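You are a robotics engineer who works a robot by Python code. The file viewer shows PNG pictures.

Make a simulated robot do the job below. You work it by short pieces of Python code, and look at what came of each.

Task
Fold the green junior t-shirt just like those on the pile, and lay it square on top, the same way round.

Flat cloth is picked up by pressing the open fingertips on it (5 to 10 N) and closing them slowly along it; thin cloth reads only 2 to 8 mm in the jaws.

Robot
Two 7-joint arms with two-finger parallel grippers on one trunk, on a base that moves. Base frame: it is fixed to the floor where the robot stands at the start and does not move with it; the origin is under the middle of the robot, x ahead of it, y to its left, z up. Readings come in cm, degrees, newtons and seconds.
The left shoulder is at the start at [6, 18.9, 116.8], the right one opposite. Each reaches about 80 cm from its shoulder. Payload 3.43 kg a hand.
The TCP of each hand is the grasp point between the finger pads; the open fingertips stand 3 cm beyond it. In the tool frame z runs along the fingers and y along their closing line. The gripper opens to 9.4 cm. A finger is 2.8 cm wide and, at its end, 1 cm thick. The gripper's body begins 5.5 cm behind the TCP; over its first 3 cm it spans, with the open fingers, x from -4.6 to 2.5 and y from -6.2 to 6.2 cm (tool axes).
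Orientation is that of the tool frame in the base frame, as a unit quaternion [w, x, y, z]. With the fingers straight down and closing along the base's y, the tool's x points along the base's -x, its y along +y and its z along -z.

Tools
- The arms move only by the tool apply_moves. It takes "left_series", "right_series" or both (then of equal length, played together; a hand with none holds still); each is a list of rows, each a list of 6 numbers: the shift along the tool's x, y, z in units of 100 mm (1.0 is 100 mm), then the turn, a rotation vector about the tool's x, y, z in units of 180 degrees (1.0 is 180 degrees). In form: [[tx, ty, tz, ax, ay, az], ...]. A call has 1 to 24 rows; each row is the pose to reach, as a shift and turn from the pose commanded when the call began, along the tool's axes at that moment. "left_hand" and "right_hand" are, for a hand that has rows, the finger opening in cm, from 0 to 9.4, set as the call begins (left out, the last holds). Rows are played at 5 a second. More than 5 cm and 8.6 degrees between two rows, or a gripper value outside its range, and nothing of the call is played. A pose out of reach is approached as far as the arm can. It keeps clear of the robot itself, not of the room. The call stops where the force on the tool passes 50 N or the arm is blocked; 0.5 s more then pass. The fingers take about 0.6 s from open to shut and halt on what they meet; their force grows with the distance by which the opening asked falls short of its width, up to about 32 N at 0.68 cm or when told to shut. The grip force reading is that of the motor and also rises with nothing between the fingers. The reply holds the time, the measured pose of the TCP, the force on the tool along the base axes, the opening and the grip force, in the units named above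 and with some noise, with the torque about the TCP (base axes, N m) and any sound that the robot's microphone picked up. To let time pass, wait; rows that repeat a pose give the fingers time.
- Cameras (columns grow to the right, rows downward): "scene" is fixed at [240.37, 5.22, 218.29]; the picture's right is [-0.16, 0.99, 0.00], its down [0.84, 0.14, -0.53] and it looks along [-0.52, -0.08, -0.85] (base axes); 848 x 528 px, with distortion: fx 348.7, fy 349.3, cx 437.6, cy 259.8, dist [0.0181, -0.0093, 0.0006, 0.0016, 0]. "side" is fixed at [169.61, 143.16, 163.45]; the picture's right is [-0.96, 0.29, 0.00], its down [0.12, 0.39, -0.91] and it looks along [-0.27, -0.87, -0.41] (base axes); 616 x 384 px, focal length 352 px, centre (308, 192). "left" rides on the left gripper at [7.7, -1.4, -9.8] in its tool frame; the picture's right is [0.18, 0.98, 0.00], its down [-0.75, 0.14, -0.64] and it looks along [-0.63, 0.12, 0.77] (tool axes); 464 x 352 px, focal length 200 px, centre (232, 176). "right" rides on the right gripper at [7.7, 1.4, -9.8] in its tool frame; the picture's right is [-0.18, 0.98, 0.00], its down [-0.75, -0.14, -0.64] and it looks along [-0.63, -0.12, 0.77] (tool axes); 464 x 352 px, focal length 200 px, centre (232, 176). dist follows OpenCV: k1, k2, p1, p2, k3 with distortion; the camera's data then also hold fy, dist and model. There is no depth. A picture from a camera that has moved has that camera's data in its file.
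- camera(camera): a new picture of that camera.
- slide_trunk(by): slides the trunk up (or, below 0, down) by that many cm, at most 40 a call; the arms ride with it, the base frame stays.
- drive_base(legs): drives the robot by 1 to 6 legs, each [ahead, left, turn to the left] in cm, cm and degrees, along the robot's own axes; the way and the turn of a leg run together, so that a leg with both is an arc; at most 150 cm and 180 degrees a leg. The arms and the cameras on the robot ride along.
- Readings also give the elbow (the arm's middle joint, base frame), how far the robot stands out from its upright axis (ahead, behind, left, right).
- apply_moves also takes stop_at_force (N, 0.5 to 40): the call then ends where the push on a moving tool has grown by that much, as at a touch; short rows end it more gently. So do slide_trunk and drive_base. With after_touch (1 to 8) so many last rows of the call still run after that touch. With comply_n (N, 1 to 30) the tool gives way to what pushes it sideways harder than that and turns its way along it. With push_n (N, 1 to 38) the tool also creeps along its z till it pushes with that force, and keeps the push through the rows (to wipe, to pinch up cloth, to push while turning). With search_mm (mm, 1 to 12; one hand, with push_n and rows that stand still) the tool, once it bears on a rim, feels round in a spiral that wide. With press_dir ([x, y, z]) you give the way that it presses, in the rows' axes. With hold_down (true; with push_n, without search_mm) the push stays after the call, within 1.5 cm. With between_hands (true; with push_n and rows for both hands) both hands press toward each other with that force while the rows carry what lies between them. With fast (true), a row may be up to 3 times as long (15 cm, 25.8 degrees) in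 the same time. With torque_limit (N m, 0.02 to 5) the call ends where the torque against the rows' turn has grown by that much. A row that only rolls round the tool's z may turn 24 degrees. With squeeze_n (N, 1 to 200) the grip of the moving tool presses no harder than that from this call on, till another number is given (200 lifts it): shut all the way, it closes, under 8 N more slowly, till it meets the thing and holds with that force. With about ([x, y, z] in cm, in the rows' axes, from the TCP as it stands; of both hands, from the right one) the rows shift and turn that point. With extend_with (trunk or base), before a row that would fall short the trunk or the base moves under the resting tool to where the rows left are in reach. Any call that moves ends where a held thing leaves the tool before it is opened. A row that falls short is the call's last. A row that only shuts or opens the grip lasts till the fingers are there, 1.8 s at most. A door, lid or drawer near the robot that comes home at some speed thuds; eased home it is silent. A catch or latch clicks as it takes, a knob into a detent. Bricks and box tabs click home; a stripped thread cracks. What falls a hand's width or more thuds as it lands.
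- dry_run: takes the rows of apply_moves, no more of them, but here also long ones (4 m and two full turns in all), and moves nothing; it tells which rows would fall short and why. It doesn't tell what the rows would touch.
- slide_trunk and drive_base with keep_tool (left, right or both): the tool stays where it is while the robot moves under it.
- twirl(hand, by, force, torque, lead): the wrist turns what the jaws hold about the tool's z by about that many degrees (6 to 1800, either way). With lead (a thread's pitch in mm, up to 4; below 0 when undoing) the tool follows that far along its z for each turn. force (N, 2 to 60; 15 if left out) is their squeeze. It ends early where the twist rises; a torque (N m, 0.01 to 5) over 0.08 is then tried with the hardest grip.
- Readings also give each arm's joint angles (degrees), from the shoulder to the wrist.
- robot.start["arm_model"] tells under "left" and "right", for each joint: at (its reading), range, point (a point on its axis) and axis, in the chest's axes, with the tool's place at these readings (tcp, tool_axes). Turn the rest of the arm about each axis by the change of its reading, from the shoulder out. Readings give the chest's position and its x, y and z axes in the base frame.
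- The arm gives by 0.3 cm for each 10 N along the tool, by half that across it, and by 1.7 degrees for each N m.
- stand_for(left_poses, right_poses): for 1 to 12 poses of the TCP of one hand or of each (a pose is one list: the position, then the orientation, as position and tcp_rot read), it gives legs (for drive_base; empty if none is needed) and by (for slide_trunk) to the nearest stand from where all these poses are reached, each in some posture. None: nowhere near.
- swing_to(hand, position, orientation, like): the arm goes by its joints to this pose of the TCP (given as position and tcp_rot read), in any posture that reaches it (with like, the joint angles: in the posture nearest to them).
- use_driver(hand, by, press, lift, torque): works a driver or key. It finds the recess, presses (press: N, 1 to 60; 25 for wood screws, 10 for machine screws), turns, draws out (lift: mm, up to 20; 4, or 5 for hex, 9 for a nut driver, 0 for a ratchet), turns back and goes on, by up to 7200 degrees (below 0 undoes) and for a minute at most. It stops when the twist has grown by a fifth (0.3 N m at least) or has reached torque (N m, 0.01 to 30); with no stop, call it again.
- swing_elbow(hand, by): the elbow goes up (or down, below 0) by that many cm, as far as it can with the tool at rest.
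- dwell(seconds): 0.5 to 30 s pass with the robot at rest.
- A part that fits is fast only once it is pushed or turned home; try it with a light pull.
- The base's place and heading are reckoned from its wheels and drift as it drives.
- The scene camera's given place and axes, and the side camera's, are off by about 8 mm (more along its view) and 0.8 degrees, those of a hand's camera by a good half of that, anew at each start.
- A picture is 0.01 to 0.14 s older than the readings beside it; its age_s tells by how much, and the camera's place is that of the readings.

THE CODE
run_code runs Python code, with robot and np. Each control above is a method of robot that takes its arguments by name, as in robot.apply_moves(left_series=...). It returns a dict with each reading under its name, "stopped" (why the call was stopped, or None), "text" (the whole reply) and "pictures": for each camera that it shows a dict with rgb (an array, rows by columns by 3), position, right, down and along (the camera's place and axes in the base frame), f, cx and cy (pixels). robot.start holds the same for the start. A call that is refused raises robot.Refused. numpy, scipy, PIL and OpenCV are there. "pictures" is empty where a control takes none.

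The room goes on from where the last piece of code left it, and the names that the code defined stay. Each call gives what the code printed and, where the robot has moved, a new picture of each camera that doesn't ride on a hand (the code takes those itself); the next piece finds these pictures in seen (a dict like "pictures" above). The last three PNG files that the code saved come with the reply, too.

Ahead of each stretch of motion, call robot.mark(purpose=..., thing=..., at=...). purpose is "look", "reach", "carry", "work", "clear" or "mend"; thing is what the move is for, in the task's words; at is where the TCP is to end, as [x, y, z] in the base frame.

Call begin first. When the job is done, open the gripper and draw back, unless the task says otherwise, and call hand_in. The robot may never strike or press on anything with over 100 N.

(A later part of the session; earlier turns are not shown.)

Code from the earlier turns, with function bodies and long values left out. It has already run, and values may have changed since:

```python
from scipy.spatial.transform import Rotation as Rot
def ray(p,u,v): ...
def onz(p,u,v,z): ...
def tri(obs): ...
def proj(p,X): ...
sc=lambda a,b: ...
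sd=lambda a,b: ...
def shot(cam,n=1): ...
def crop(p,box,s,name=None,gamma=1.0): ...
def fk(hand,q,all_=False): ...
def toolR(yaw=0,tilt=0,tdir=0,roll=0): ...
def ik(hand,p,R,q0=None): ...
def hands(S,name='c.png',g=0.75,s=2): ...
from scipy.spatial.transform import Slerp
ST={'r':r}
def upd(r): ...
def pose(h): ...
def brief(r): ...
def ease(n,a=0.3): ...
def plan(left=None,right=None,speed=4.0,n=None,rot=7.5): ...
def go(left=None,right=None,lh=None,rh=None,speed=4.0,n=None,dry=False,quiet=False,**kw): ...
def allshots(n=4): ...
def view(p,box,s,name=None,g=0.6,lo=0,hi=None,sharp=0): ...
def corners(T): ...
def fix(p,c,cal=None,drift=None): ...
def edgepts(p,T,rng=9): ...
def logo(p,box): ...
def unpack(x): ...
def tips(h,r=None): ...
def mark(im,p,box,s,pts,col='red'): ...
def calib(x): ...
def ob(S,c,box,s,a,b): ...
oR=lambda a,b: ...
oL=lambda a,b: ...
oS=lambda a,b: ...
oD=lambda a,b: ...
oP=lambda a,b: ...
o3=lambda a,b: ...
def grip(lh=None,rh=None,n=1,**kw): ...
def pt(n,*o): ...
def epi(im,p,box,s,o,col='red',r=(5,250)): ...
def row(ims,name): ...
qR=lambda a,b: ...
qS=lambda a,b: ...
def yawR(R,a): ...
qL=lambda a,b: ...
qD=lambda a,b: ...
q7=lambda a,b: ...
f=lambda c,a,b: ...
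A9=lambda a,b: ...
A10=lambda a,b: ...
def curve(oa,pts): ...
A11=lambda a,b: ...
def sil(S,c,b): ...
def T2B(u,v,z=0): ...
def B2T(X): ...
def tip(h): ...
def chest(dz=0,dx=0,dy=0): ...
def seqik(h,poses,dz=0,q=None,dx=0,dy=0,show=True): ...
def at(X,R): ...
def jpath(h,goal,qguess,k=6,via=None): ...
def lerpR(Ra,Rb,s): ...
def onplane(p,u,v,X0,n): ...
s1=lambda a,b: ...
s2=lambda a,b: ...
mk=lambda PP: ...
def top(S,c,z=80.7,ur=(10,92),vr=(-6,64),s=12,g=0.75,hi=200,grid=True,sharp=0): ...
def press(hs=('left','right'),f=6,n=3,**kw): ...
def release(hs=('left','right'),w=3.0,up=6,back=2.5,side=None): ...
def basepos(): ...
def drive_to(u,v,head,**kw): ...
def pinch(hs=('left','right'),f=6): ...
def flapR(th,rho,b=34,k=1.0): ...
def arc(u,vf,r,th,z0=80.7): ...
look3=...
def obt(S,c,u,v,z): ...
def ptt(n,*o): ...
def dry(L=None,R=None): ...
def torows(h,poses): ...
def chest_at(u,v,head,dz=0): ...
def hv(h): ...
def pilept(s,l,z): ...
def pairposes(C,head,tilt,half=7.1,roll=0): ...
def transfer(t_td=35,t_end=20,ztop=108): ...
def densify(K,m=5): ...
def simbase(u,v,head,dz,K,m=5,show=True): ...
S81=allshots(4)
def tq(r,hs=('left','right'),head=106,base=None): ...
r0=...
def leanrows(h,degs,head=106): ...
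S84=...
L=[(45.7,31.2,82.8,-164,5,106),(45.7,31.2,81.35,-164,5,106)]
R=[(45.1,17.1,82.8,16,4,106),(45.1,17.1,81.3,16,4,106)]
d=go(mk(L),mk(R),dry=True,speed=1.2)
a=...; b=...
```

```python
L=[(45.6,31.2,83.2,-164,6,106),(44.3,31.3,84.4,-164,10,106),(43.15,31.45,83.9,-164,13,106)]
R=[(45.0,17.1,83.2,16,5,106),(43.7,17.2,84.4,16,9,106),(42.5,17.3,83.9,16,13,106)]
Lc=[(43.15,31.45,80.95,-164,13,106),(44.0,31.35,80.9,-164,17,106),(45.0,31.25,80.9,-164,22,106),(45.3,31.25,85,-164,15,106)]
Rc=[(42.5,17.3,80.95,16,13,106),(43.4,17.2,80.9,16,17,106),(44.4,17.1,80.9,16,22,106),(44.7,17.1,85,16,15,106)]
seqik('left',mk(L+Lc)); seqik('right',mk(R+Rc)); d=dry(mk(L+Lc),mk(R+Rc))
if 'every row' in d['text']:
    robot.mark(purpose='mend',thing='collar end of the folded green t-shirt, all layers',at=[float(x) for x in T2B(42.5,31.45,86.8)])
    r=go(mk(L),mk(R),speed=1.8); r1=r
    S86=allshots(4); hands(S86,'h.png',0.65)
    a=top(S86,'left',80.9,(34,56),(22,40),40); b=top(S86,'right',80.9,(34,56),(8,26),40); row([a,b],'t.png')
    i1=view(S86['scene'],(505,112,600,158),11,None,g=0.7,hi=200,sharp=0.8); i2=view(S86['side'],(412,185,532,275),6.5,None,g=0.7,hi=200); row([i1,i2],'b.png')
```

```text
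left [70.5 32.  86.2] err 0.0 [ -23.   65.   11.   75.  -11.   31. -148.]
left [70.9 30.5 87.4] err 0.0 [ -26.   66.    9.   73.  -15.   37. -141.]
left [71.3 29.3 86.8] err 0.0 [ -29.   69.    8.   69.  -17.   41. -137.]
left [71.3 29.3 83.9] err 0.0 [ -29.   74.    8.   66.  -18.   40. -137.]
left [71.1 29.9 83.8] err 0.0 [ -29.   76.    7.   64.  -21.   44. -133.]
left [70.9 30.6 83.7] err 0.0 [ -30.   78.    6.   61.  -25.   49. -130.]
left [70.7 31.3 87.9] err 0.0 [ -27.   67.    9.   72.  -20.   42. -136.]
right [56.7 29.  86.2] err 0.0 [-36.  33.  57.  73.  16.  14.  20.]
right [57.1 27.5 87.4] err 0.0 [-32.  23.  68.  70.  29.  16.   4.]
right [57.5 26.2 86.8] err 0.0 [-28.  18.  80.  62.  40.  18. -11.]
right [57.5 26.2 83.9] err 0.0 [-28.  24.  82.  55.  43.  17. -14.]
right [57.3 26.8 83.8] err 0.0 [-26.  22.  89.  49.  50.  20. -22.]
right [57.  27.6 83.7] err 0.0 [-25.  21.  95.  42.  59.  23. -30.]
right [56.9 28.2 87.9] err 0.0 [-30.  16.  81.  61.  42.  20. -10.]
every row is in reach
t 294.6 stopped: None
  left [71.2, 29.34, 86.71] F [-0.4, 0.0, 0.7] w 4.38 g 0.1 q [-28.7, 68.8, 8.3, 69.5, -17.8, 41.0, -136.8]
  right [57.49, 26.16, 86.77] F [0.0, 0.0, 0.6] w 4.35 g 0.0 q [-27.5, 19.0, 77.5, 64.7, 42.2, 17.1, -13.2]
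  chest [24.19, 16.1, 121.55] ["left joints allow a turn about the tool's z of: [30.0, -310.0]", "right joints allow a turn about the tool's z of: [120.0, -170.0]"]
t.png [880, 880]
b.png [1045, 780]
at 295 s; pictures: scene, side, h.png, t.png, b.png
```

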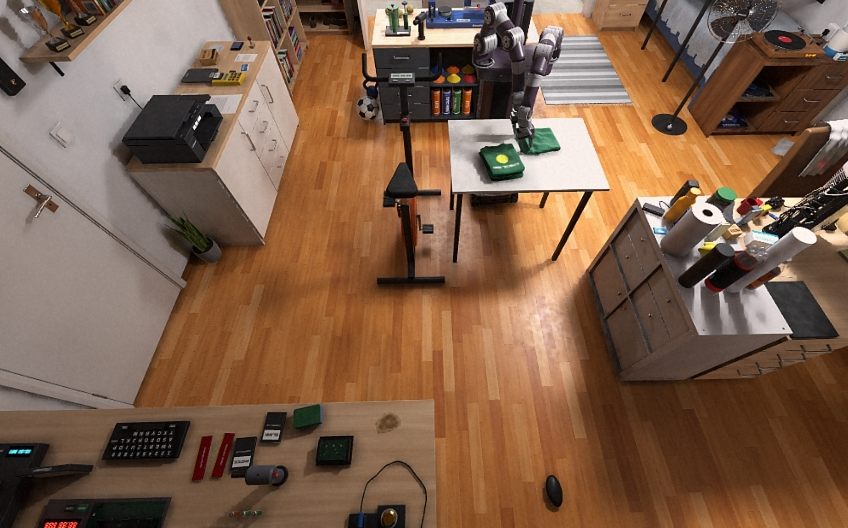

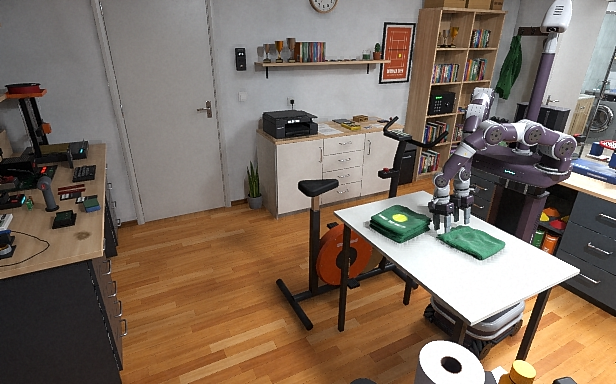

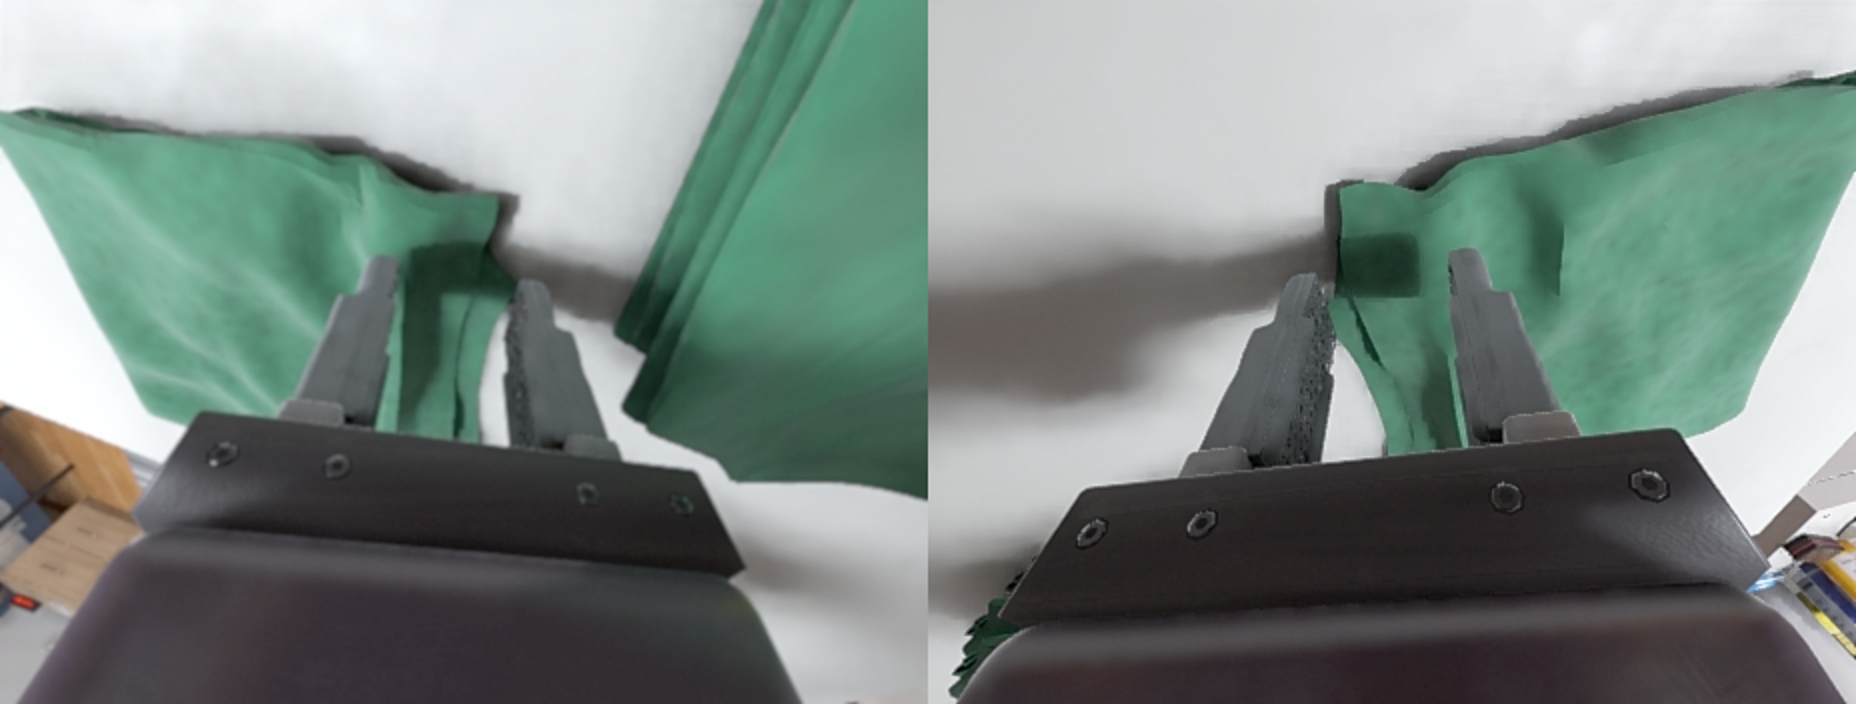

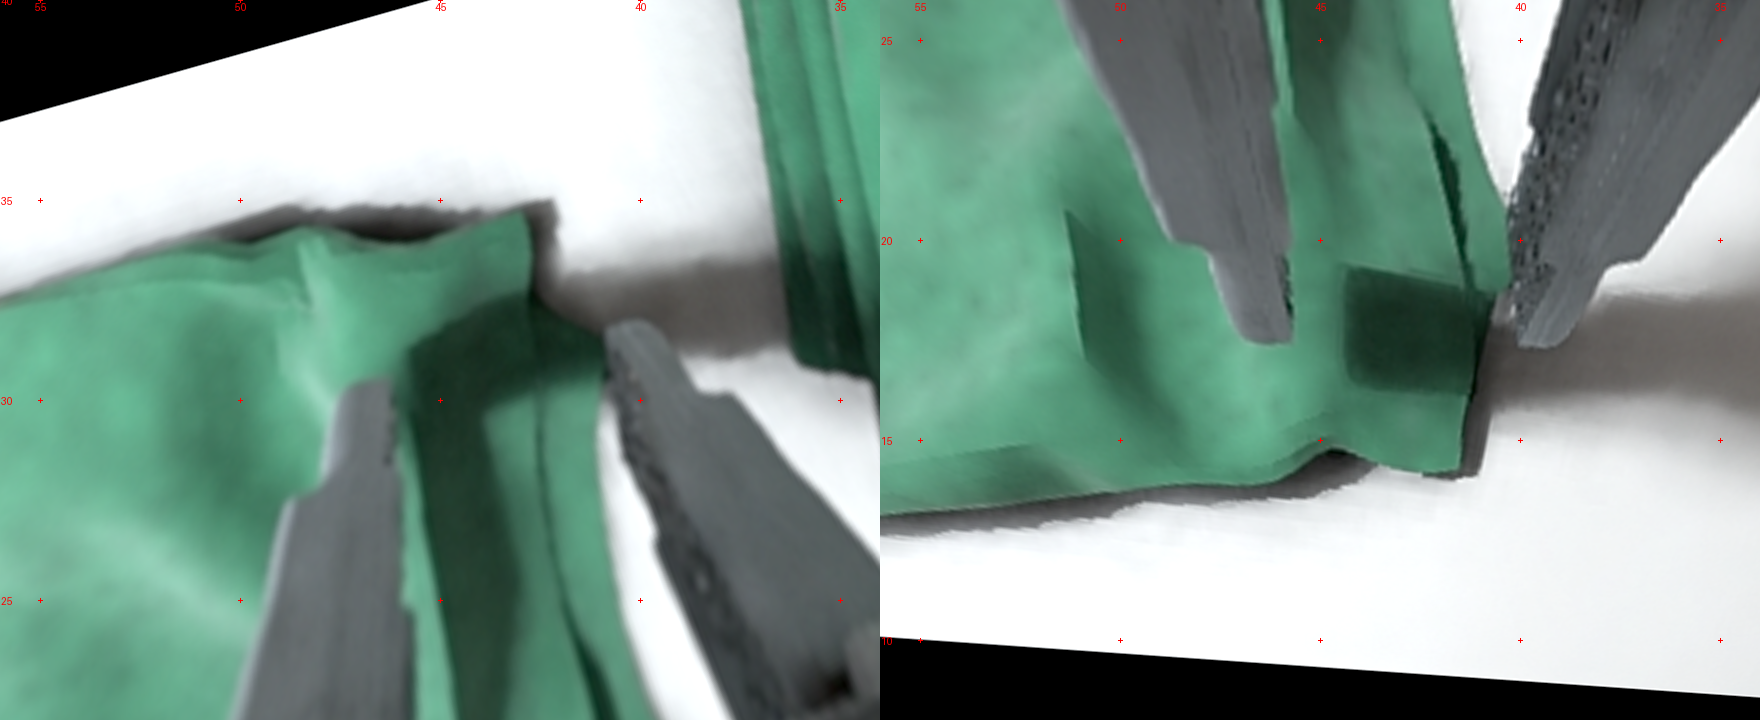

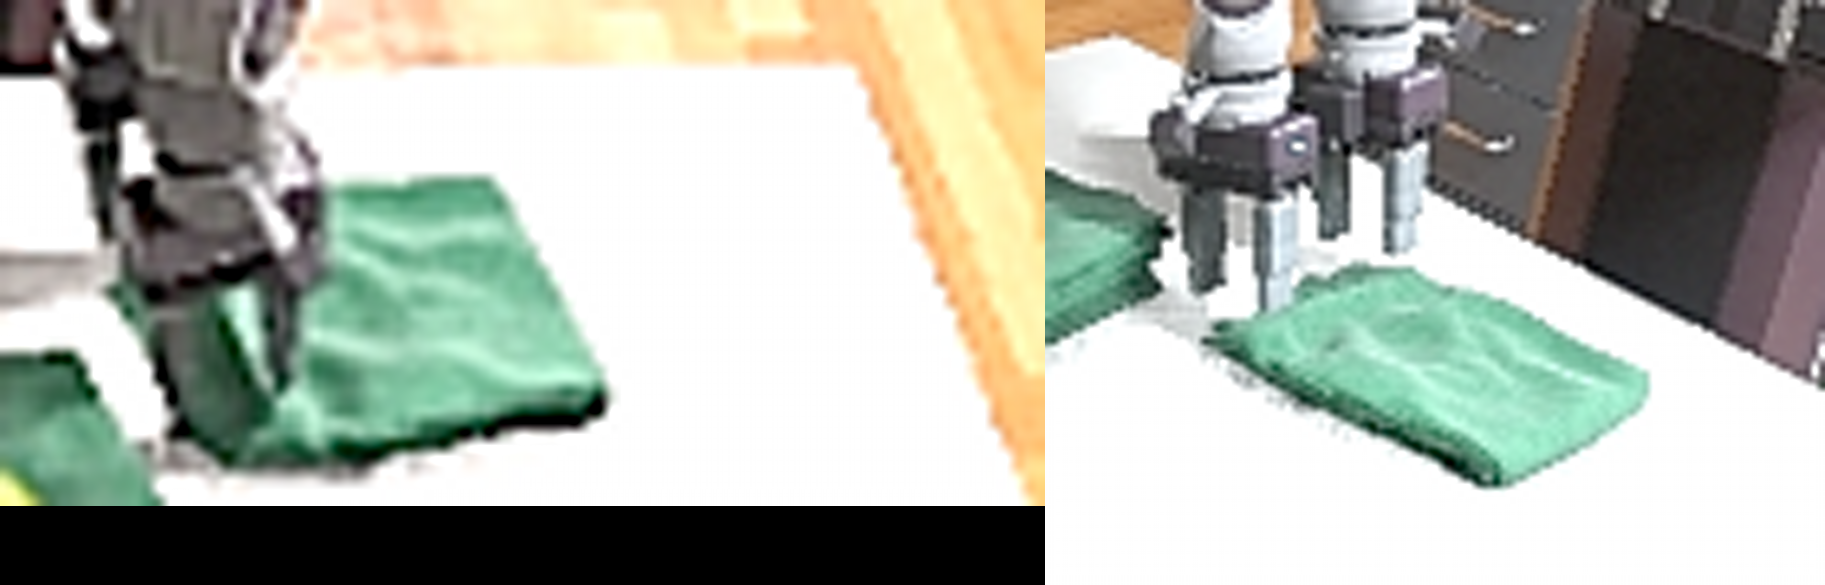

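```python
PIN={'left':np.array(T2B(46.3,31.1,0)),'right':np.array(T2B(45.5,17.0,0))}; YW={'left':-164,'right':16}
def scoop(h,W,t,zin):
    e=hv(106)*np.cos(np.radians(t))+np.array([0,0,np.sin(np.radians(t))])
    X=PIN[h]+[0,0,zin]-W/2*e
    return at(X,toolR(YW[h],t,106))
def fingers(h):
    p,R=pose(h); W=ST['r'][h+'_width']; e=R[:,1]*np.sign(R[:,1]@hv(106)); t=tip(h)
    a=t+W/2*e; b=t-(W/2+0.7)*e
    return 'inner u %.2f z %.2f  outer u %.2f z %.2f'%(B2T(a)[0],a[2],B2T(t-W/2*e)[0],b[2])
L=[scoop('left',6.0,10.5,83.3),scoop('left',6.0,10.5,81.65)]; R=[scoop('right',5.7,11,83.3),scoop('right',5.7,11,81.65)]
d=go(L,R,dry=True,speed=1.2)
if 'every row' in d['text']:
    r=go(L,R,lh=6.0,rh=5.7,speed=1.2)
    r=press(f=6,n=5); tq(r,base=r1)
    for h in PIN: print(h,fingers(h))
    S87=allshots(3); hands(S87,'h.png',0.65)
    a=top(S87,'left',80.7,(34,56),(22,40),40); b=top(S87,'right',80.7,(34,56),(8,26),40); row([a,b],'t.png')
```

```text
3 rows: every row is in reach
t 295.8 stopped: None
  left [71.23, 29.6, 84.07] F [-0.5, -0.1, 1.2] w 6.0 g 0.0 q [-27.4, 72.2, 8.7, 67.3, -15.3, 37.8, -139.8]
  right [57.35, 26.47, 84.09] F [0.0, -0.2, 0.8] w 5.64 g 0.1 q [-28.8, 26.2, 75.6, 61.2, 41.1, 15.4, -11.1]
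  chest [24.2, 16.06, 121.55] ["left joints allow a turn about the tool's z of: [30.0, -310.0]", "right joints allow a turn about the tool's z of: [100.0, -170.0]"]
t 297.0 stopped: None
  left [71.22, 29.61, 83.94] F [-1.2, -1.1, 5.7] w 6.0 g 0.0 q [-27.3, 72.4, 8.8, 67.2, -15.0, 37.4, -140.2]
  right [57.31, 26.46, 83.89] F [-0.6, 0.4, 6.2] w 5.61 g 0.0 q [-29.0, 26.8, 75.5, 61.1, 41.0, 14.9, -10.8]
  chest [24.08, 16.01, 121.55] ["left joints allow a turn about the tool's z of: [30.0, -310.0]", "right joints allow a turn about the tool's z of: [100.0, -170.0]"]
  tips [('left', array([43.3, 31.5]), np.float64(80.99)), ('right', array([42.7, 17.2]), np.float64(80.95))]
left F [-0.8 -1.1  5. ] T at tips [-0.153 -0.111 -0.036] centre of load along the strip (cm) -3.56 across -1.29
right F [-0.6  0.4  5.6] T at tips [-0.153 -0.097 -0.033] centre of load along the strip (cm) -3.1 across -0.91
left inner u 46.28 z 81.53  outer u 40.41 z 80.33
right inner u 45.47 z 81.49  outer u 39.99 z 80.27
t.png [880, 880]
at 297 s; pictures: scene, side, h.png, t.png
```

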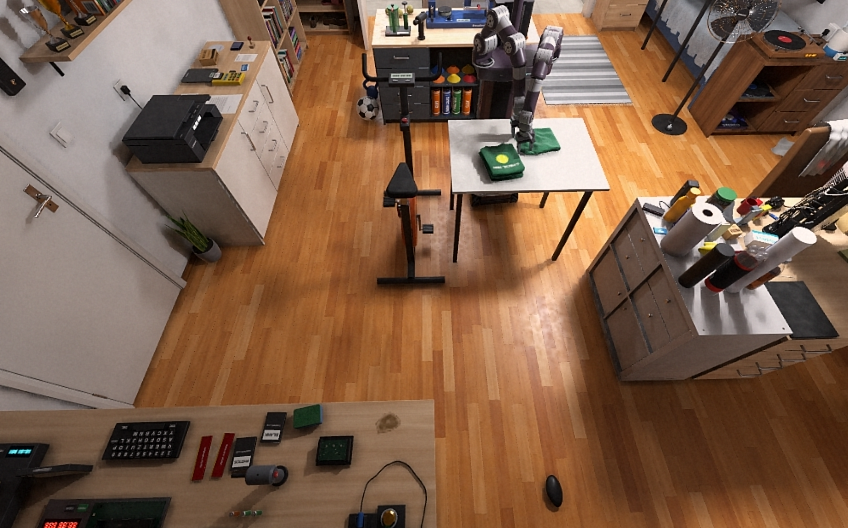

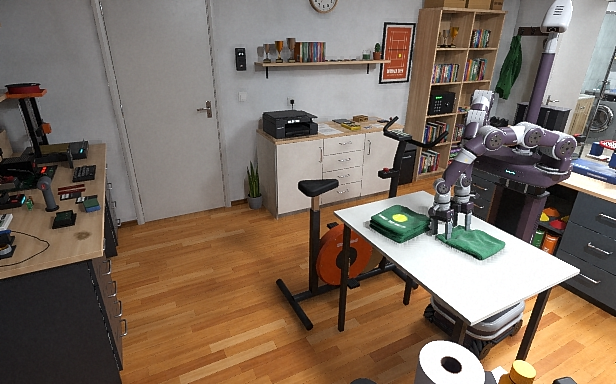

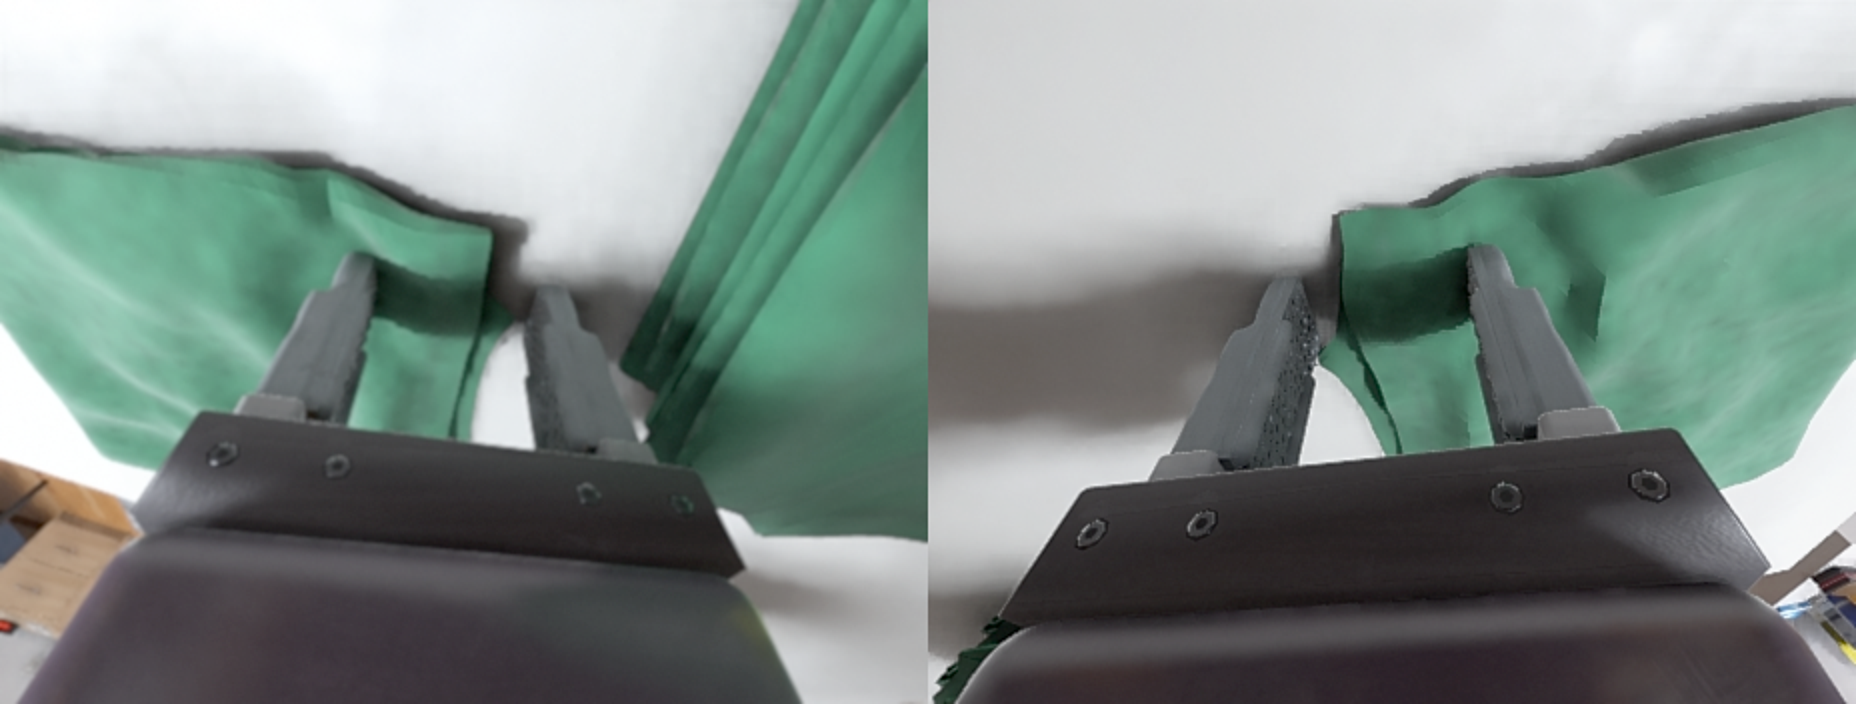

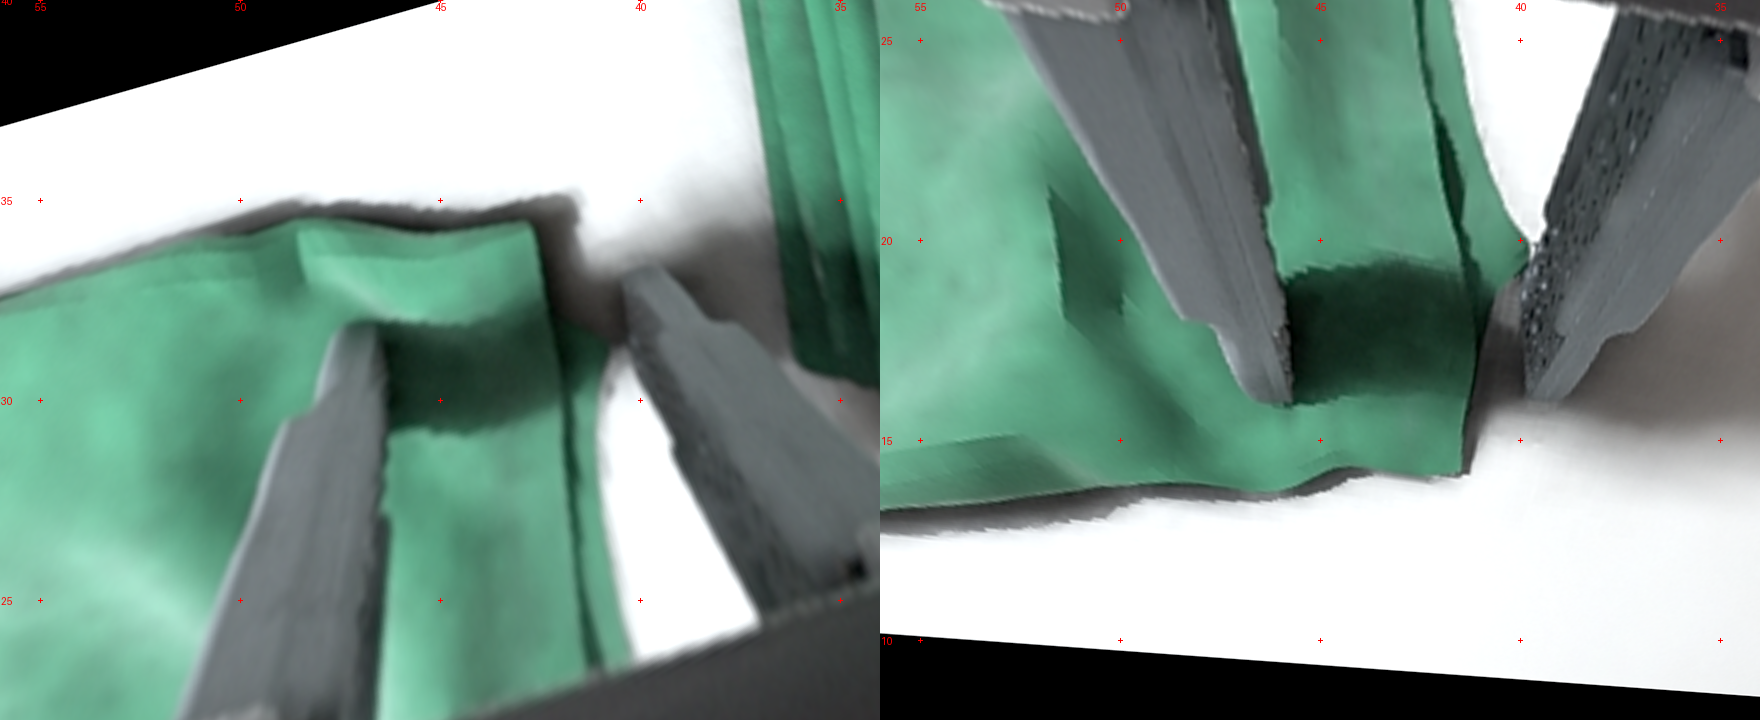

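```python
def step(Ws,ts,zs,n=2):
    a={}
    for h,W,t,z in zip(('left','right'),Ws,ts,zs):
        g=scoop(h,max(W,0.9),t,z); p,R=pose(h); sl=Slerp([0,1],Rot.from_matrix([R,g[1]]))
        a[h+'_series']=torows(h,[(p+(g[0]-p)*s,sl(s).as_matrix()) for s in (np.arange(1,n+1)/n)]); a[h+'_hand']=W
    r=upd(robot.apply_moves(**a)); brief(r); tq(r,base=r1)
    for h in PIN: print(h,fingers(h))
    return r
robot.mark(purpose='mend',thing='collar end of the folded green t-shirt, all layers',at=[float(x) for x in T2B(44.8,31.2,83.8)])
r=step((4.5,4.4),(11.5,11.5),(81.33,81.27))
S88=allshots(2)
if not r['stopped'] and max(r['left_ft_force'][2],r['right_ft_force'][2])<14:
    r=step((3.2,3.1),(15,15),(81.33,81.25))
S89=allshots(3)
ims=[view(S[c],(160,90,300,210),6.3,None,g=0.6) for S in (S88,S89) for c in ('left','right')]
row(ims[:2],'z0.png'); row(ims[2:],'z.png')
```

```text
t 298.1 stopped: None
  left [70.92, 30.17, 83.85] F [-0.6, -4.5, 5.4] w 4.56 g 1.4 q [-27.0, 71.9, 9.3, 68.0, -16.6, 36.9, -139.2]
  right [57.25, 27.15, 83.79] F [1.6, -0.4, 6.7] w 4.35 g 0.1 q [-29.9, 27.8, 74.8, 60.4, 41.1, 14.9, -10.2]
  chest [24.07, 16.0, 121.55] ["left joints allow a turn about the tool's z of: [30.0, -310.0]", "right joints allow a turn about the tool's z of: [90.0, -170.0]"]
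left F [-0.2 -4.5  4.7] T at tips [-0.113 -0.083 -0.088] centre of load along the strip (cm) -2.81 across -1.03
right F [ 1.6 -0.4  6.1] T at tips [-0.093 -0.113  0.018] centre of load along the strip (cm) -1.97 across -1.36
left inner u 46.21 z 81.34  outer u 41.75 z 80.34
right inner u 45.55 z 81.28  outer u 41.31 z 80.28
t 299.4 stopped: None
  left [70.81, 30.64, 83.84] F [-1.0, -5.4, 6.7] w 3.06 g 2.1 q [-27.9, 73.4, 8.7, 66.0, -21.0, 41.0, -134.7]
  right [57.07, 27.28, 83.78] F [1.6, -5.7, 8.2] w 2.94 g 2.1 q [-28.5, 24.5, 82.4, 54.2, 48.5, 17.3, -18.1]
  chest [24.08, 15.85, 121.55] ["left joints allow a turn about the tool's z of: [30.0, -310.0]", "right joints allow a turn about the tool's z of: [120.0, -160.0]"]
left F [-0.6 -5.4  6. ] T at tips [-0.12  -0.06  -0.076] centre of load along the strip (cm) -2.2 across -0.41
right F [ 1.6 -5.7  7.6] T at tips [-0.111 -0.099 -0.08 ] centre of load along the strip (cm) -1.76 across -0.85
left inner u 46.16 z 81.35  outer u 43.22 z 80.36
right inner u 45.18 z 81.26  outer u 42.35 z 80.32
z0.png [882, 882]
z.png [882, 882]
at 299 s; pictures: scene, side, z0.png, z.png
```

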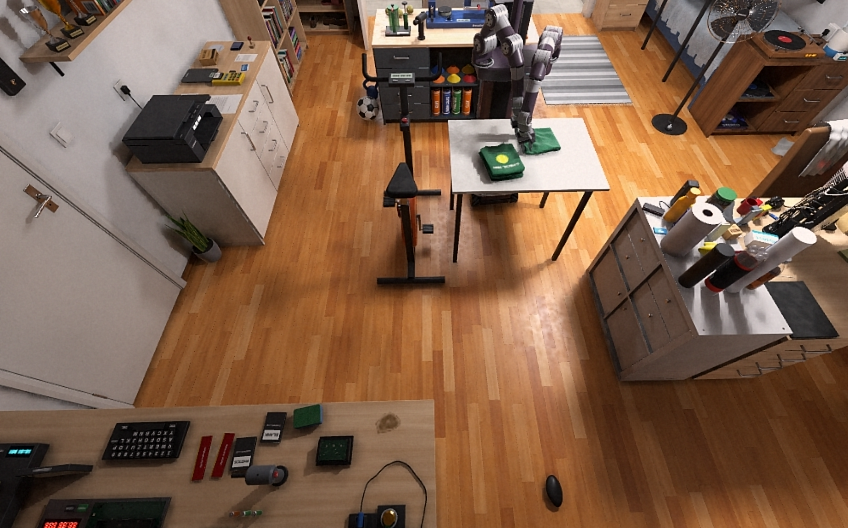

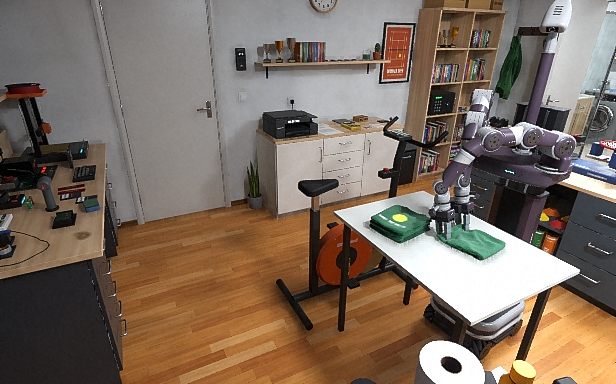

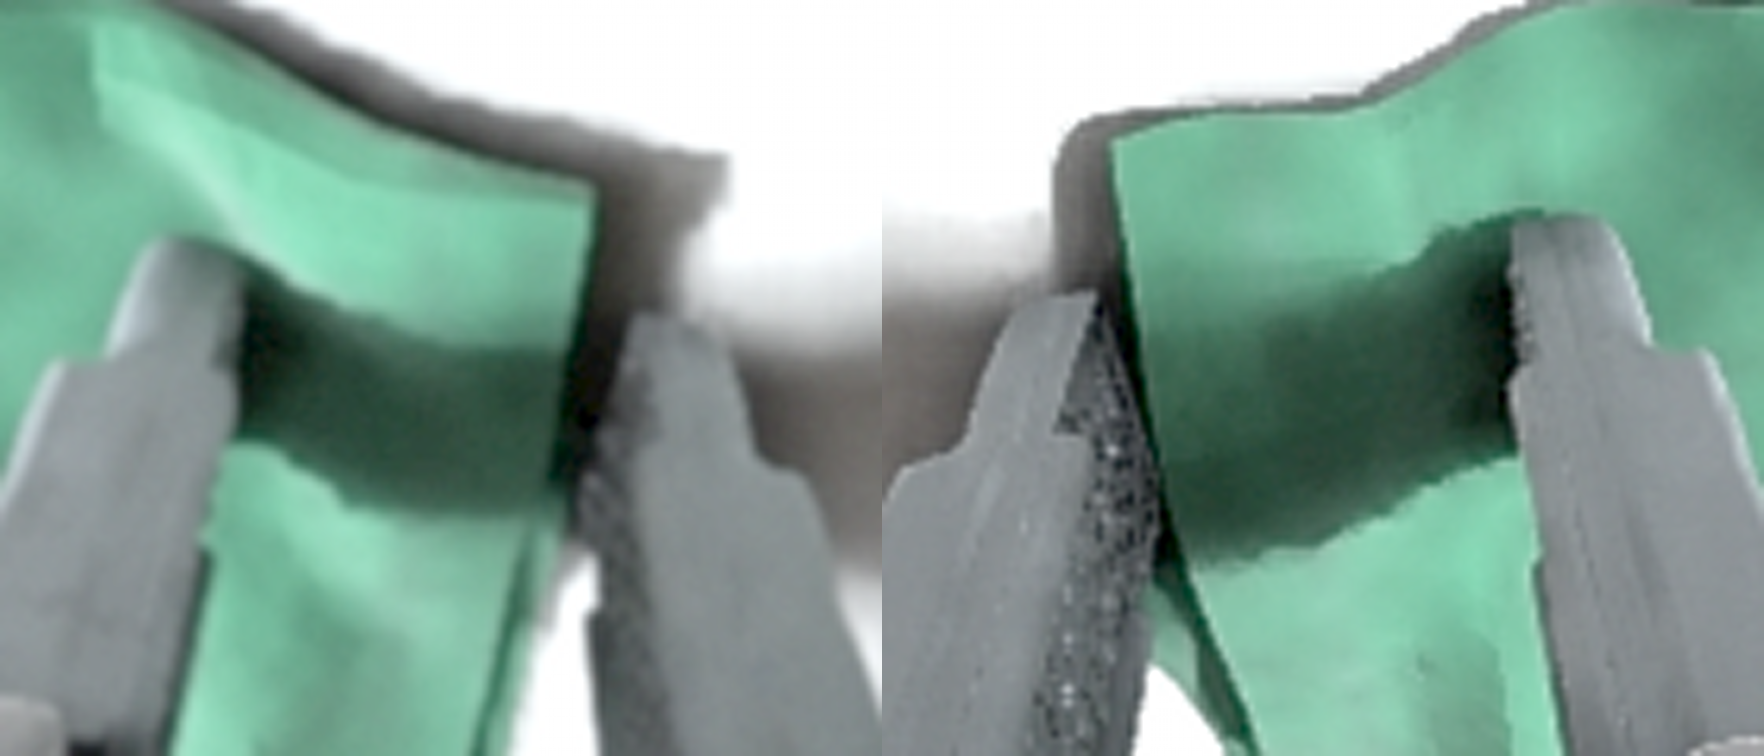

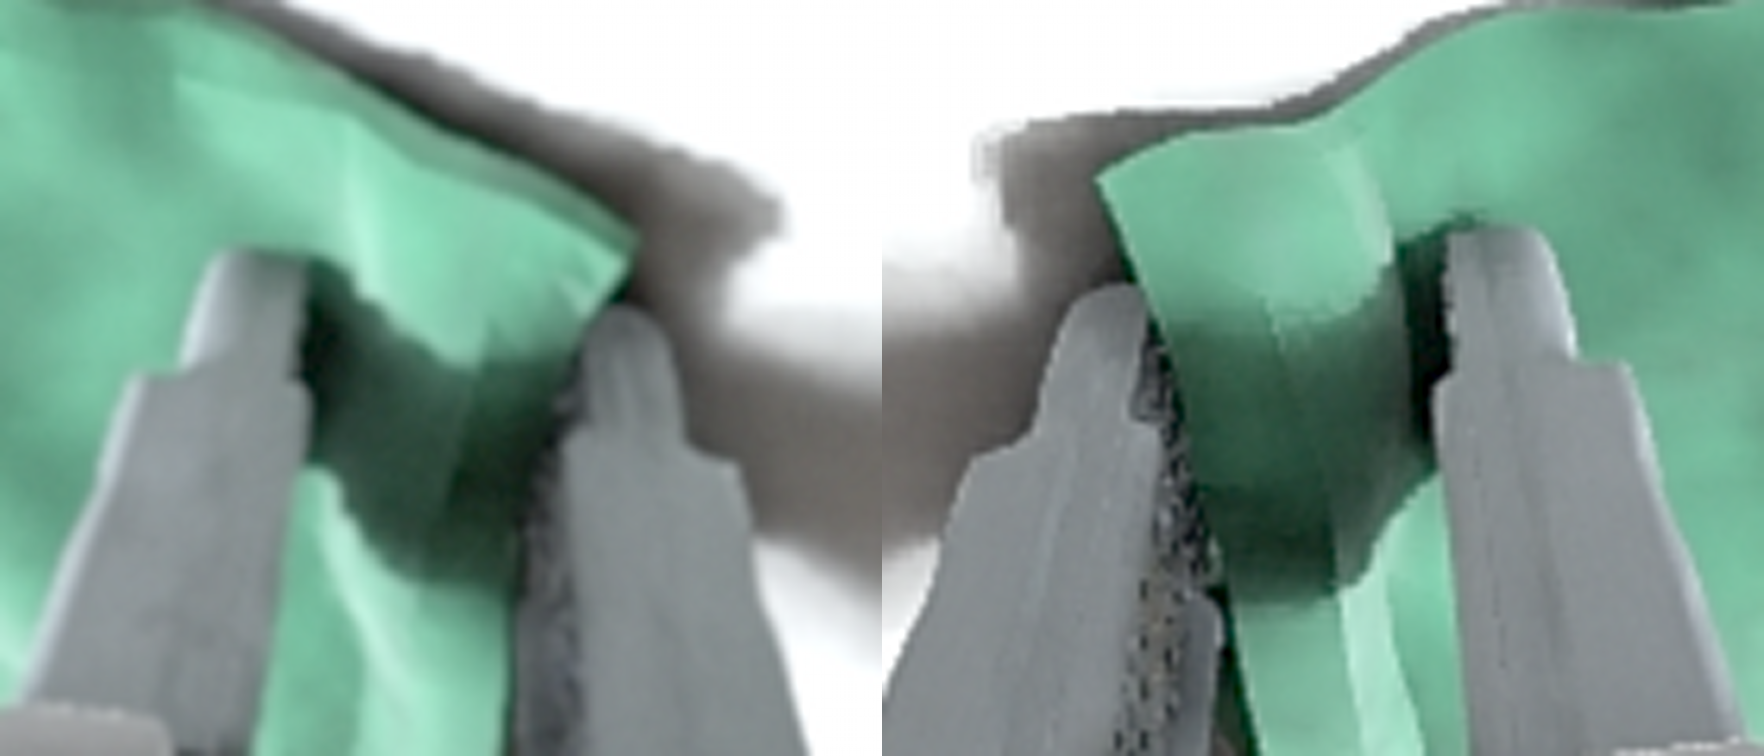

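```python
r=step((2.0,2.0),(20.5,19.5),(81.32,81.23))
S90=allshots(2)
if not r['stopped'] and max(r['left_ft_force'][2],r['right_ft_force'][2])<16:
    r=step((0,0),(23,22),(81.3,81.2),n=3)
S91=allshots(2)
ims=[view(S[c],(160,90,300,210),6.3,None,g=0.6) for S in (S90,S91) for c in ('left','right')]
row(ims[:2],'z0.png'); row(ims[2:],'z.png')
print([(B2T(tip(h)).round(1),tip(h)[2].round(2)) for h in ('left','right')])
```

```text
t 300.1 stopped: None
  left [70.77, 31.06, 83.8] F [-1.1, -5.0, 6.7] w 1.98 g 1.6 q [-29.1, 76.3, 7.4, 62.6, -24.2, 46.9, -131.5]
  right [56.98, 27.86, 83.73] F [0.2, -4.3, 8.9] w 1.89 g 3.0 q [-26.8, 22.6, 89.3, 47.0, 55.9, 21.1, -26.0]
  chest [24.07, 15.83, 121.56] ["left joints allow a turn about the tool's z of: [40.0, -300.0]", "right joints allow a turn about the tool's z of: [130.0, -150.0]"]
left F [-0.7 -5.   6. ] T at tips [-0.059 -0.058 -0.072] centre of load along the strip (cm) -1.22 across -0.66
right F [ 0.2 -4.3  8.3] T at tips [-0.089 -0.117 -0.06 ] centre of load along the strip (cm) -1.41 across -1.06
left inner u 46.28 z 81.33  outer u 44.43 z 80.40
right inner u 45.47 z 81.22  outer u 43.70 z 80.35
t 301.7 stopped: None
  left [70.6, 31.62, 83.94] F [0.0, -1.1, 7.3] w 0.84 g 23.1 q [-29.7, 77.5, 7.1, 61.4, -26.9, 49.6, -129.7]
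  right [56.93, 28.44, 83.86] F [1.1, -1.8, 10.0] w 0.81 g 23.9 q [-26.0, 23.6, 89.1, 47.0, 64.5, 22.4, -35.4]
  chest [24.1, 15.96, 121.79] ["left joints allow a turn about the tool's z of: [40.0, -300.0]", "right joints allow a turn about the tool's z of: [120.0, -140.0]"]
left F [ 0.4 -1.1  6.6] T at tips [-0.016  0.039  0.011] centre of load along the strip (cm) -0.07 across 0.63
right F [ 1.1 -1.8  9.4] T at tips [ 0.116 -0.009 -0.003] centre of load along the strip (cm) 1.16 across -0.43
left inner u 46.47 z 81.36  outer u 45.70 z 80.74
right inner u 45.68 z 81.24  outer u 44.94 z 80.67
z0.png [882, 882]
z.png [882, 882]
[(array([46.1, 31.1]), np.float64(81.19)), (array([45.3, 17.1]), np.float64(81.09))]
at 302 s; pictures: scene, side, z0.png, z.png
```

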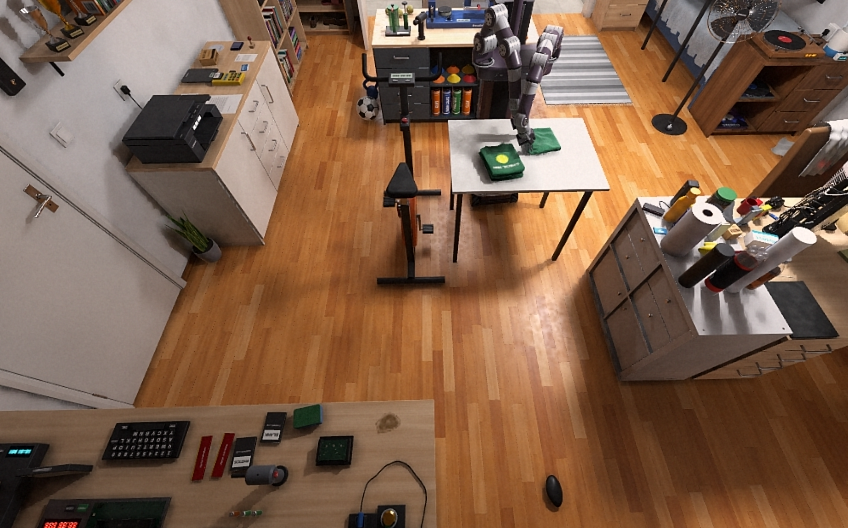

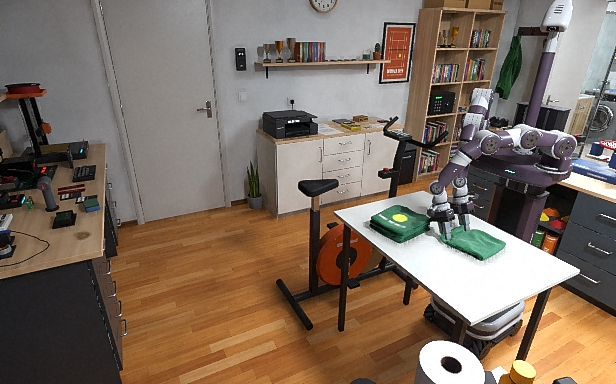

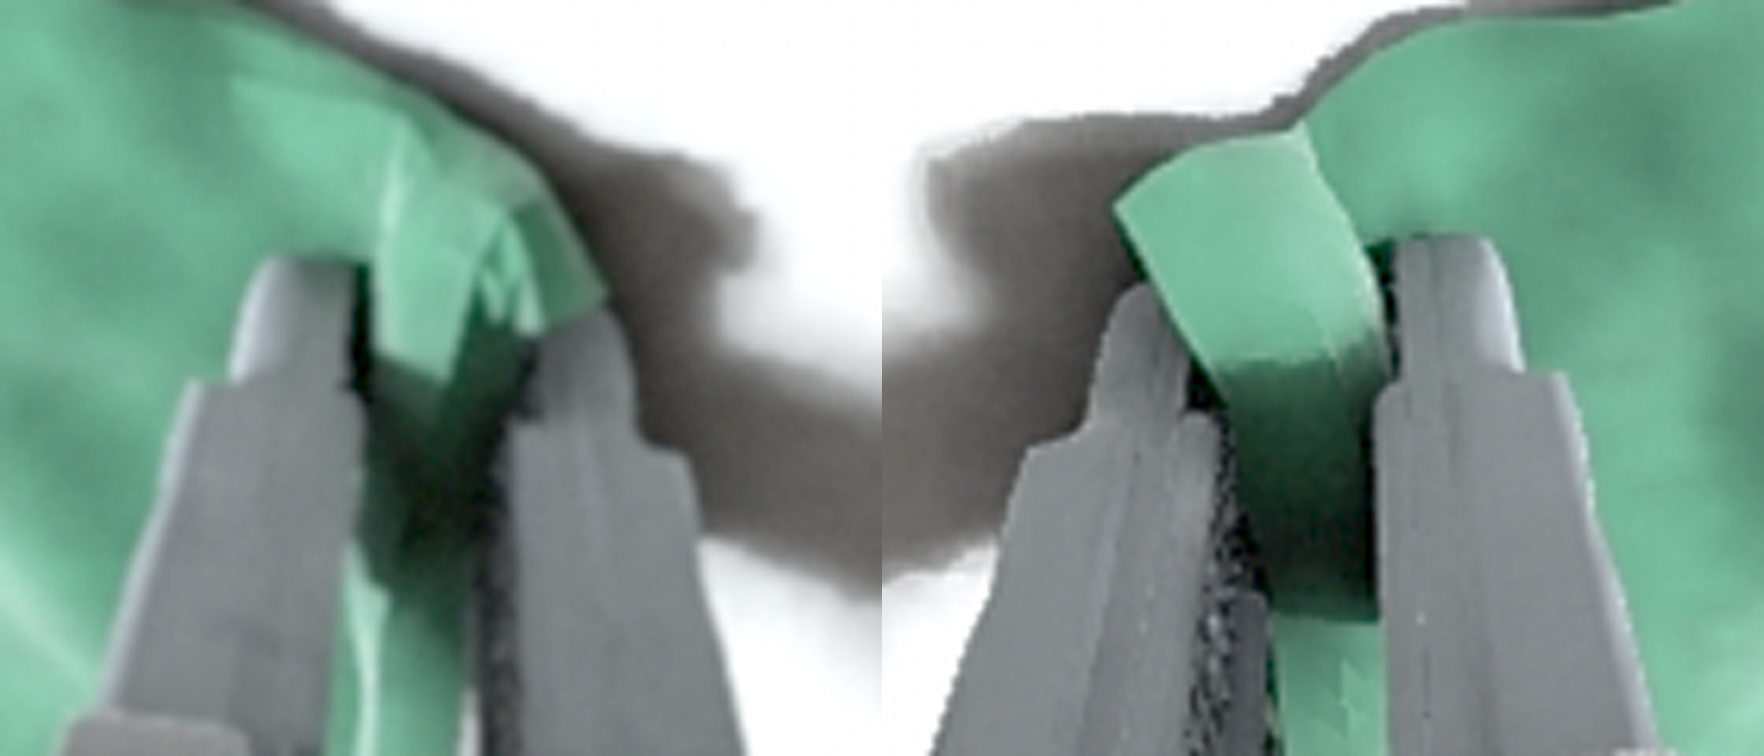

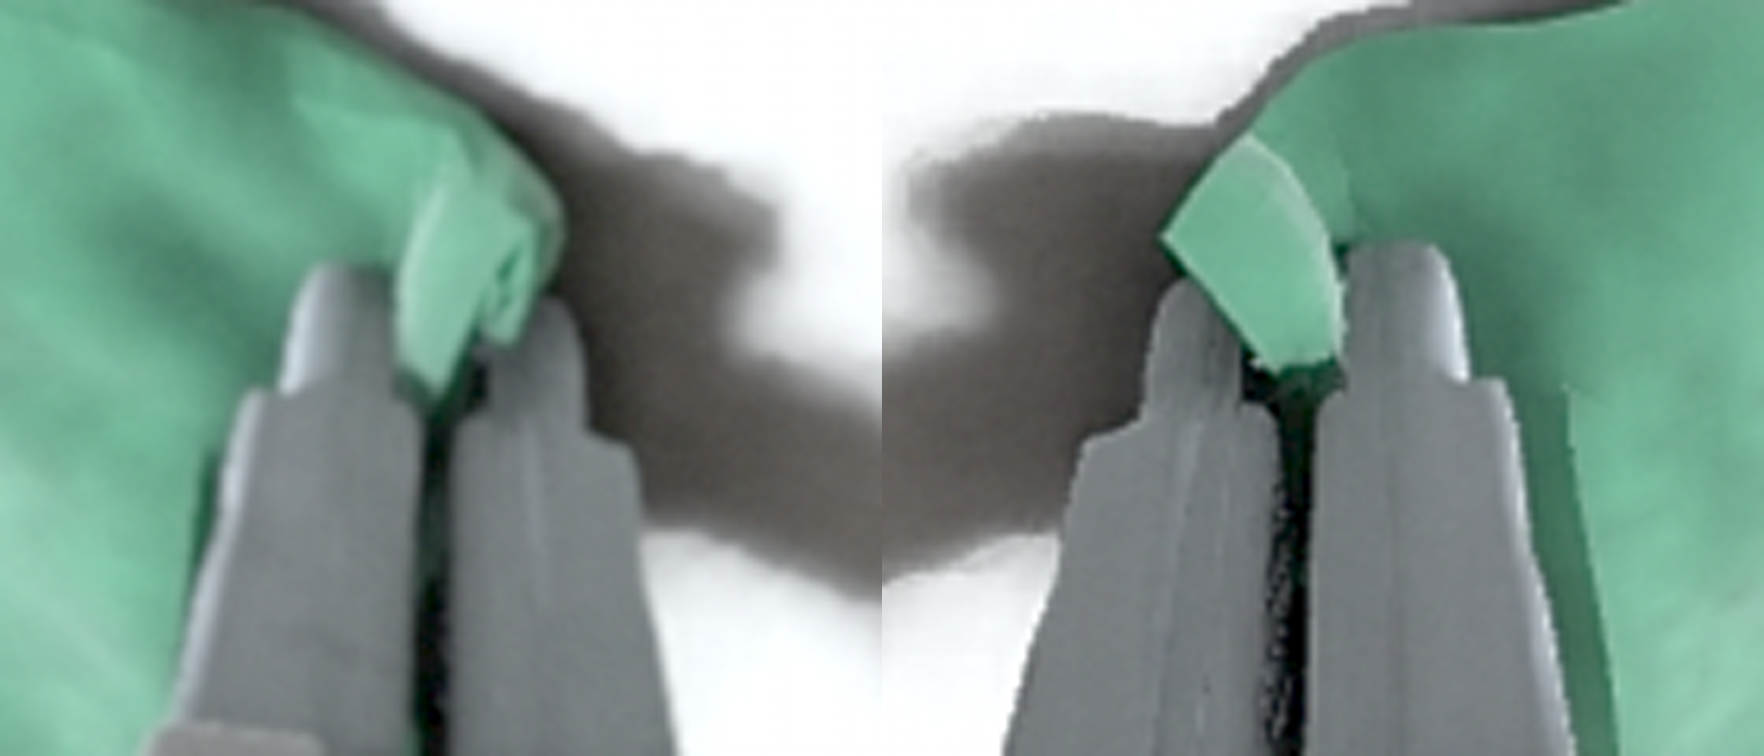

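```python
L=[(46.2,31.1,83.2,-164,20,106),(46.8,31.05,88,-164,11,106)]; R=[(45.4,17.05,83.1,16,19,106),(46.0,17.0,88,16,11,106)]
d=go(mk(L),mk(R),dry=True,speed=1.6)
if 'every row' in d['text']:
    robot.mark(purpose='carry',thing='folded green t-shirt',at=[float(x) for x in T2B(46.2,31.1,91)])
    r=go(mk(L),mk(R),speed=1.6)
    S92=allshots(4); look3(S92,(25,75),(2,44))
```

```text
6 rows: every row is in reach
t 303.5 stopped: None
  left [70.09, 32.99, 90.65] F [-0.2, -0.2, 0.3] w 0.72 g 24.0 q [-23.8, 58.9, 11.0, 78.8, -17.0, 36.8, -141.7]
  right [56.43, 29.67, 90.72] F [0.0, 0.0, 0.0] w 0.72 g 23.3 q [-33.9, 23.4, 58.1, 79.0, 34.5, 16.4, 0.6]
  chest [24.21, 16.05, 121.78] ["left joints allow a turn about the tool's z of: [30.0, -310.0]", "right joints allow a turn about the tool's z of: [110.0, -190.0]"]
b.png [1045, 780]
t2.png [650, 650]
at 304 s; pictures: scene, side, h.png, b.png, t2.png
```

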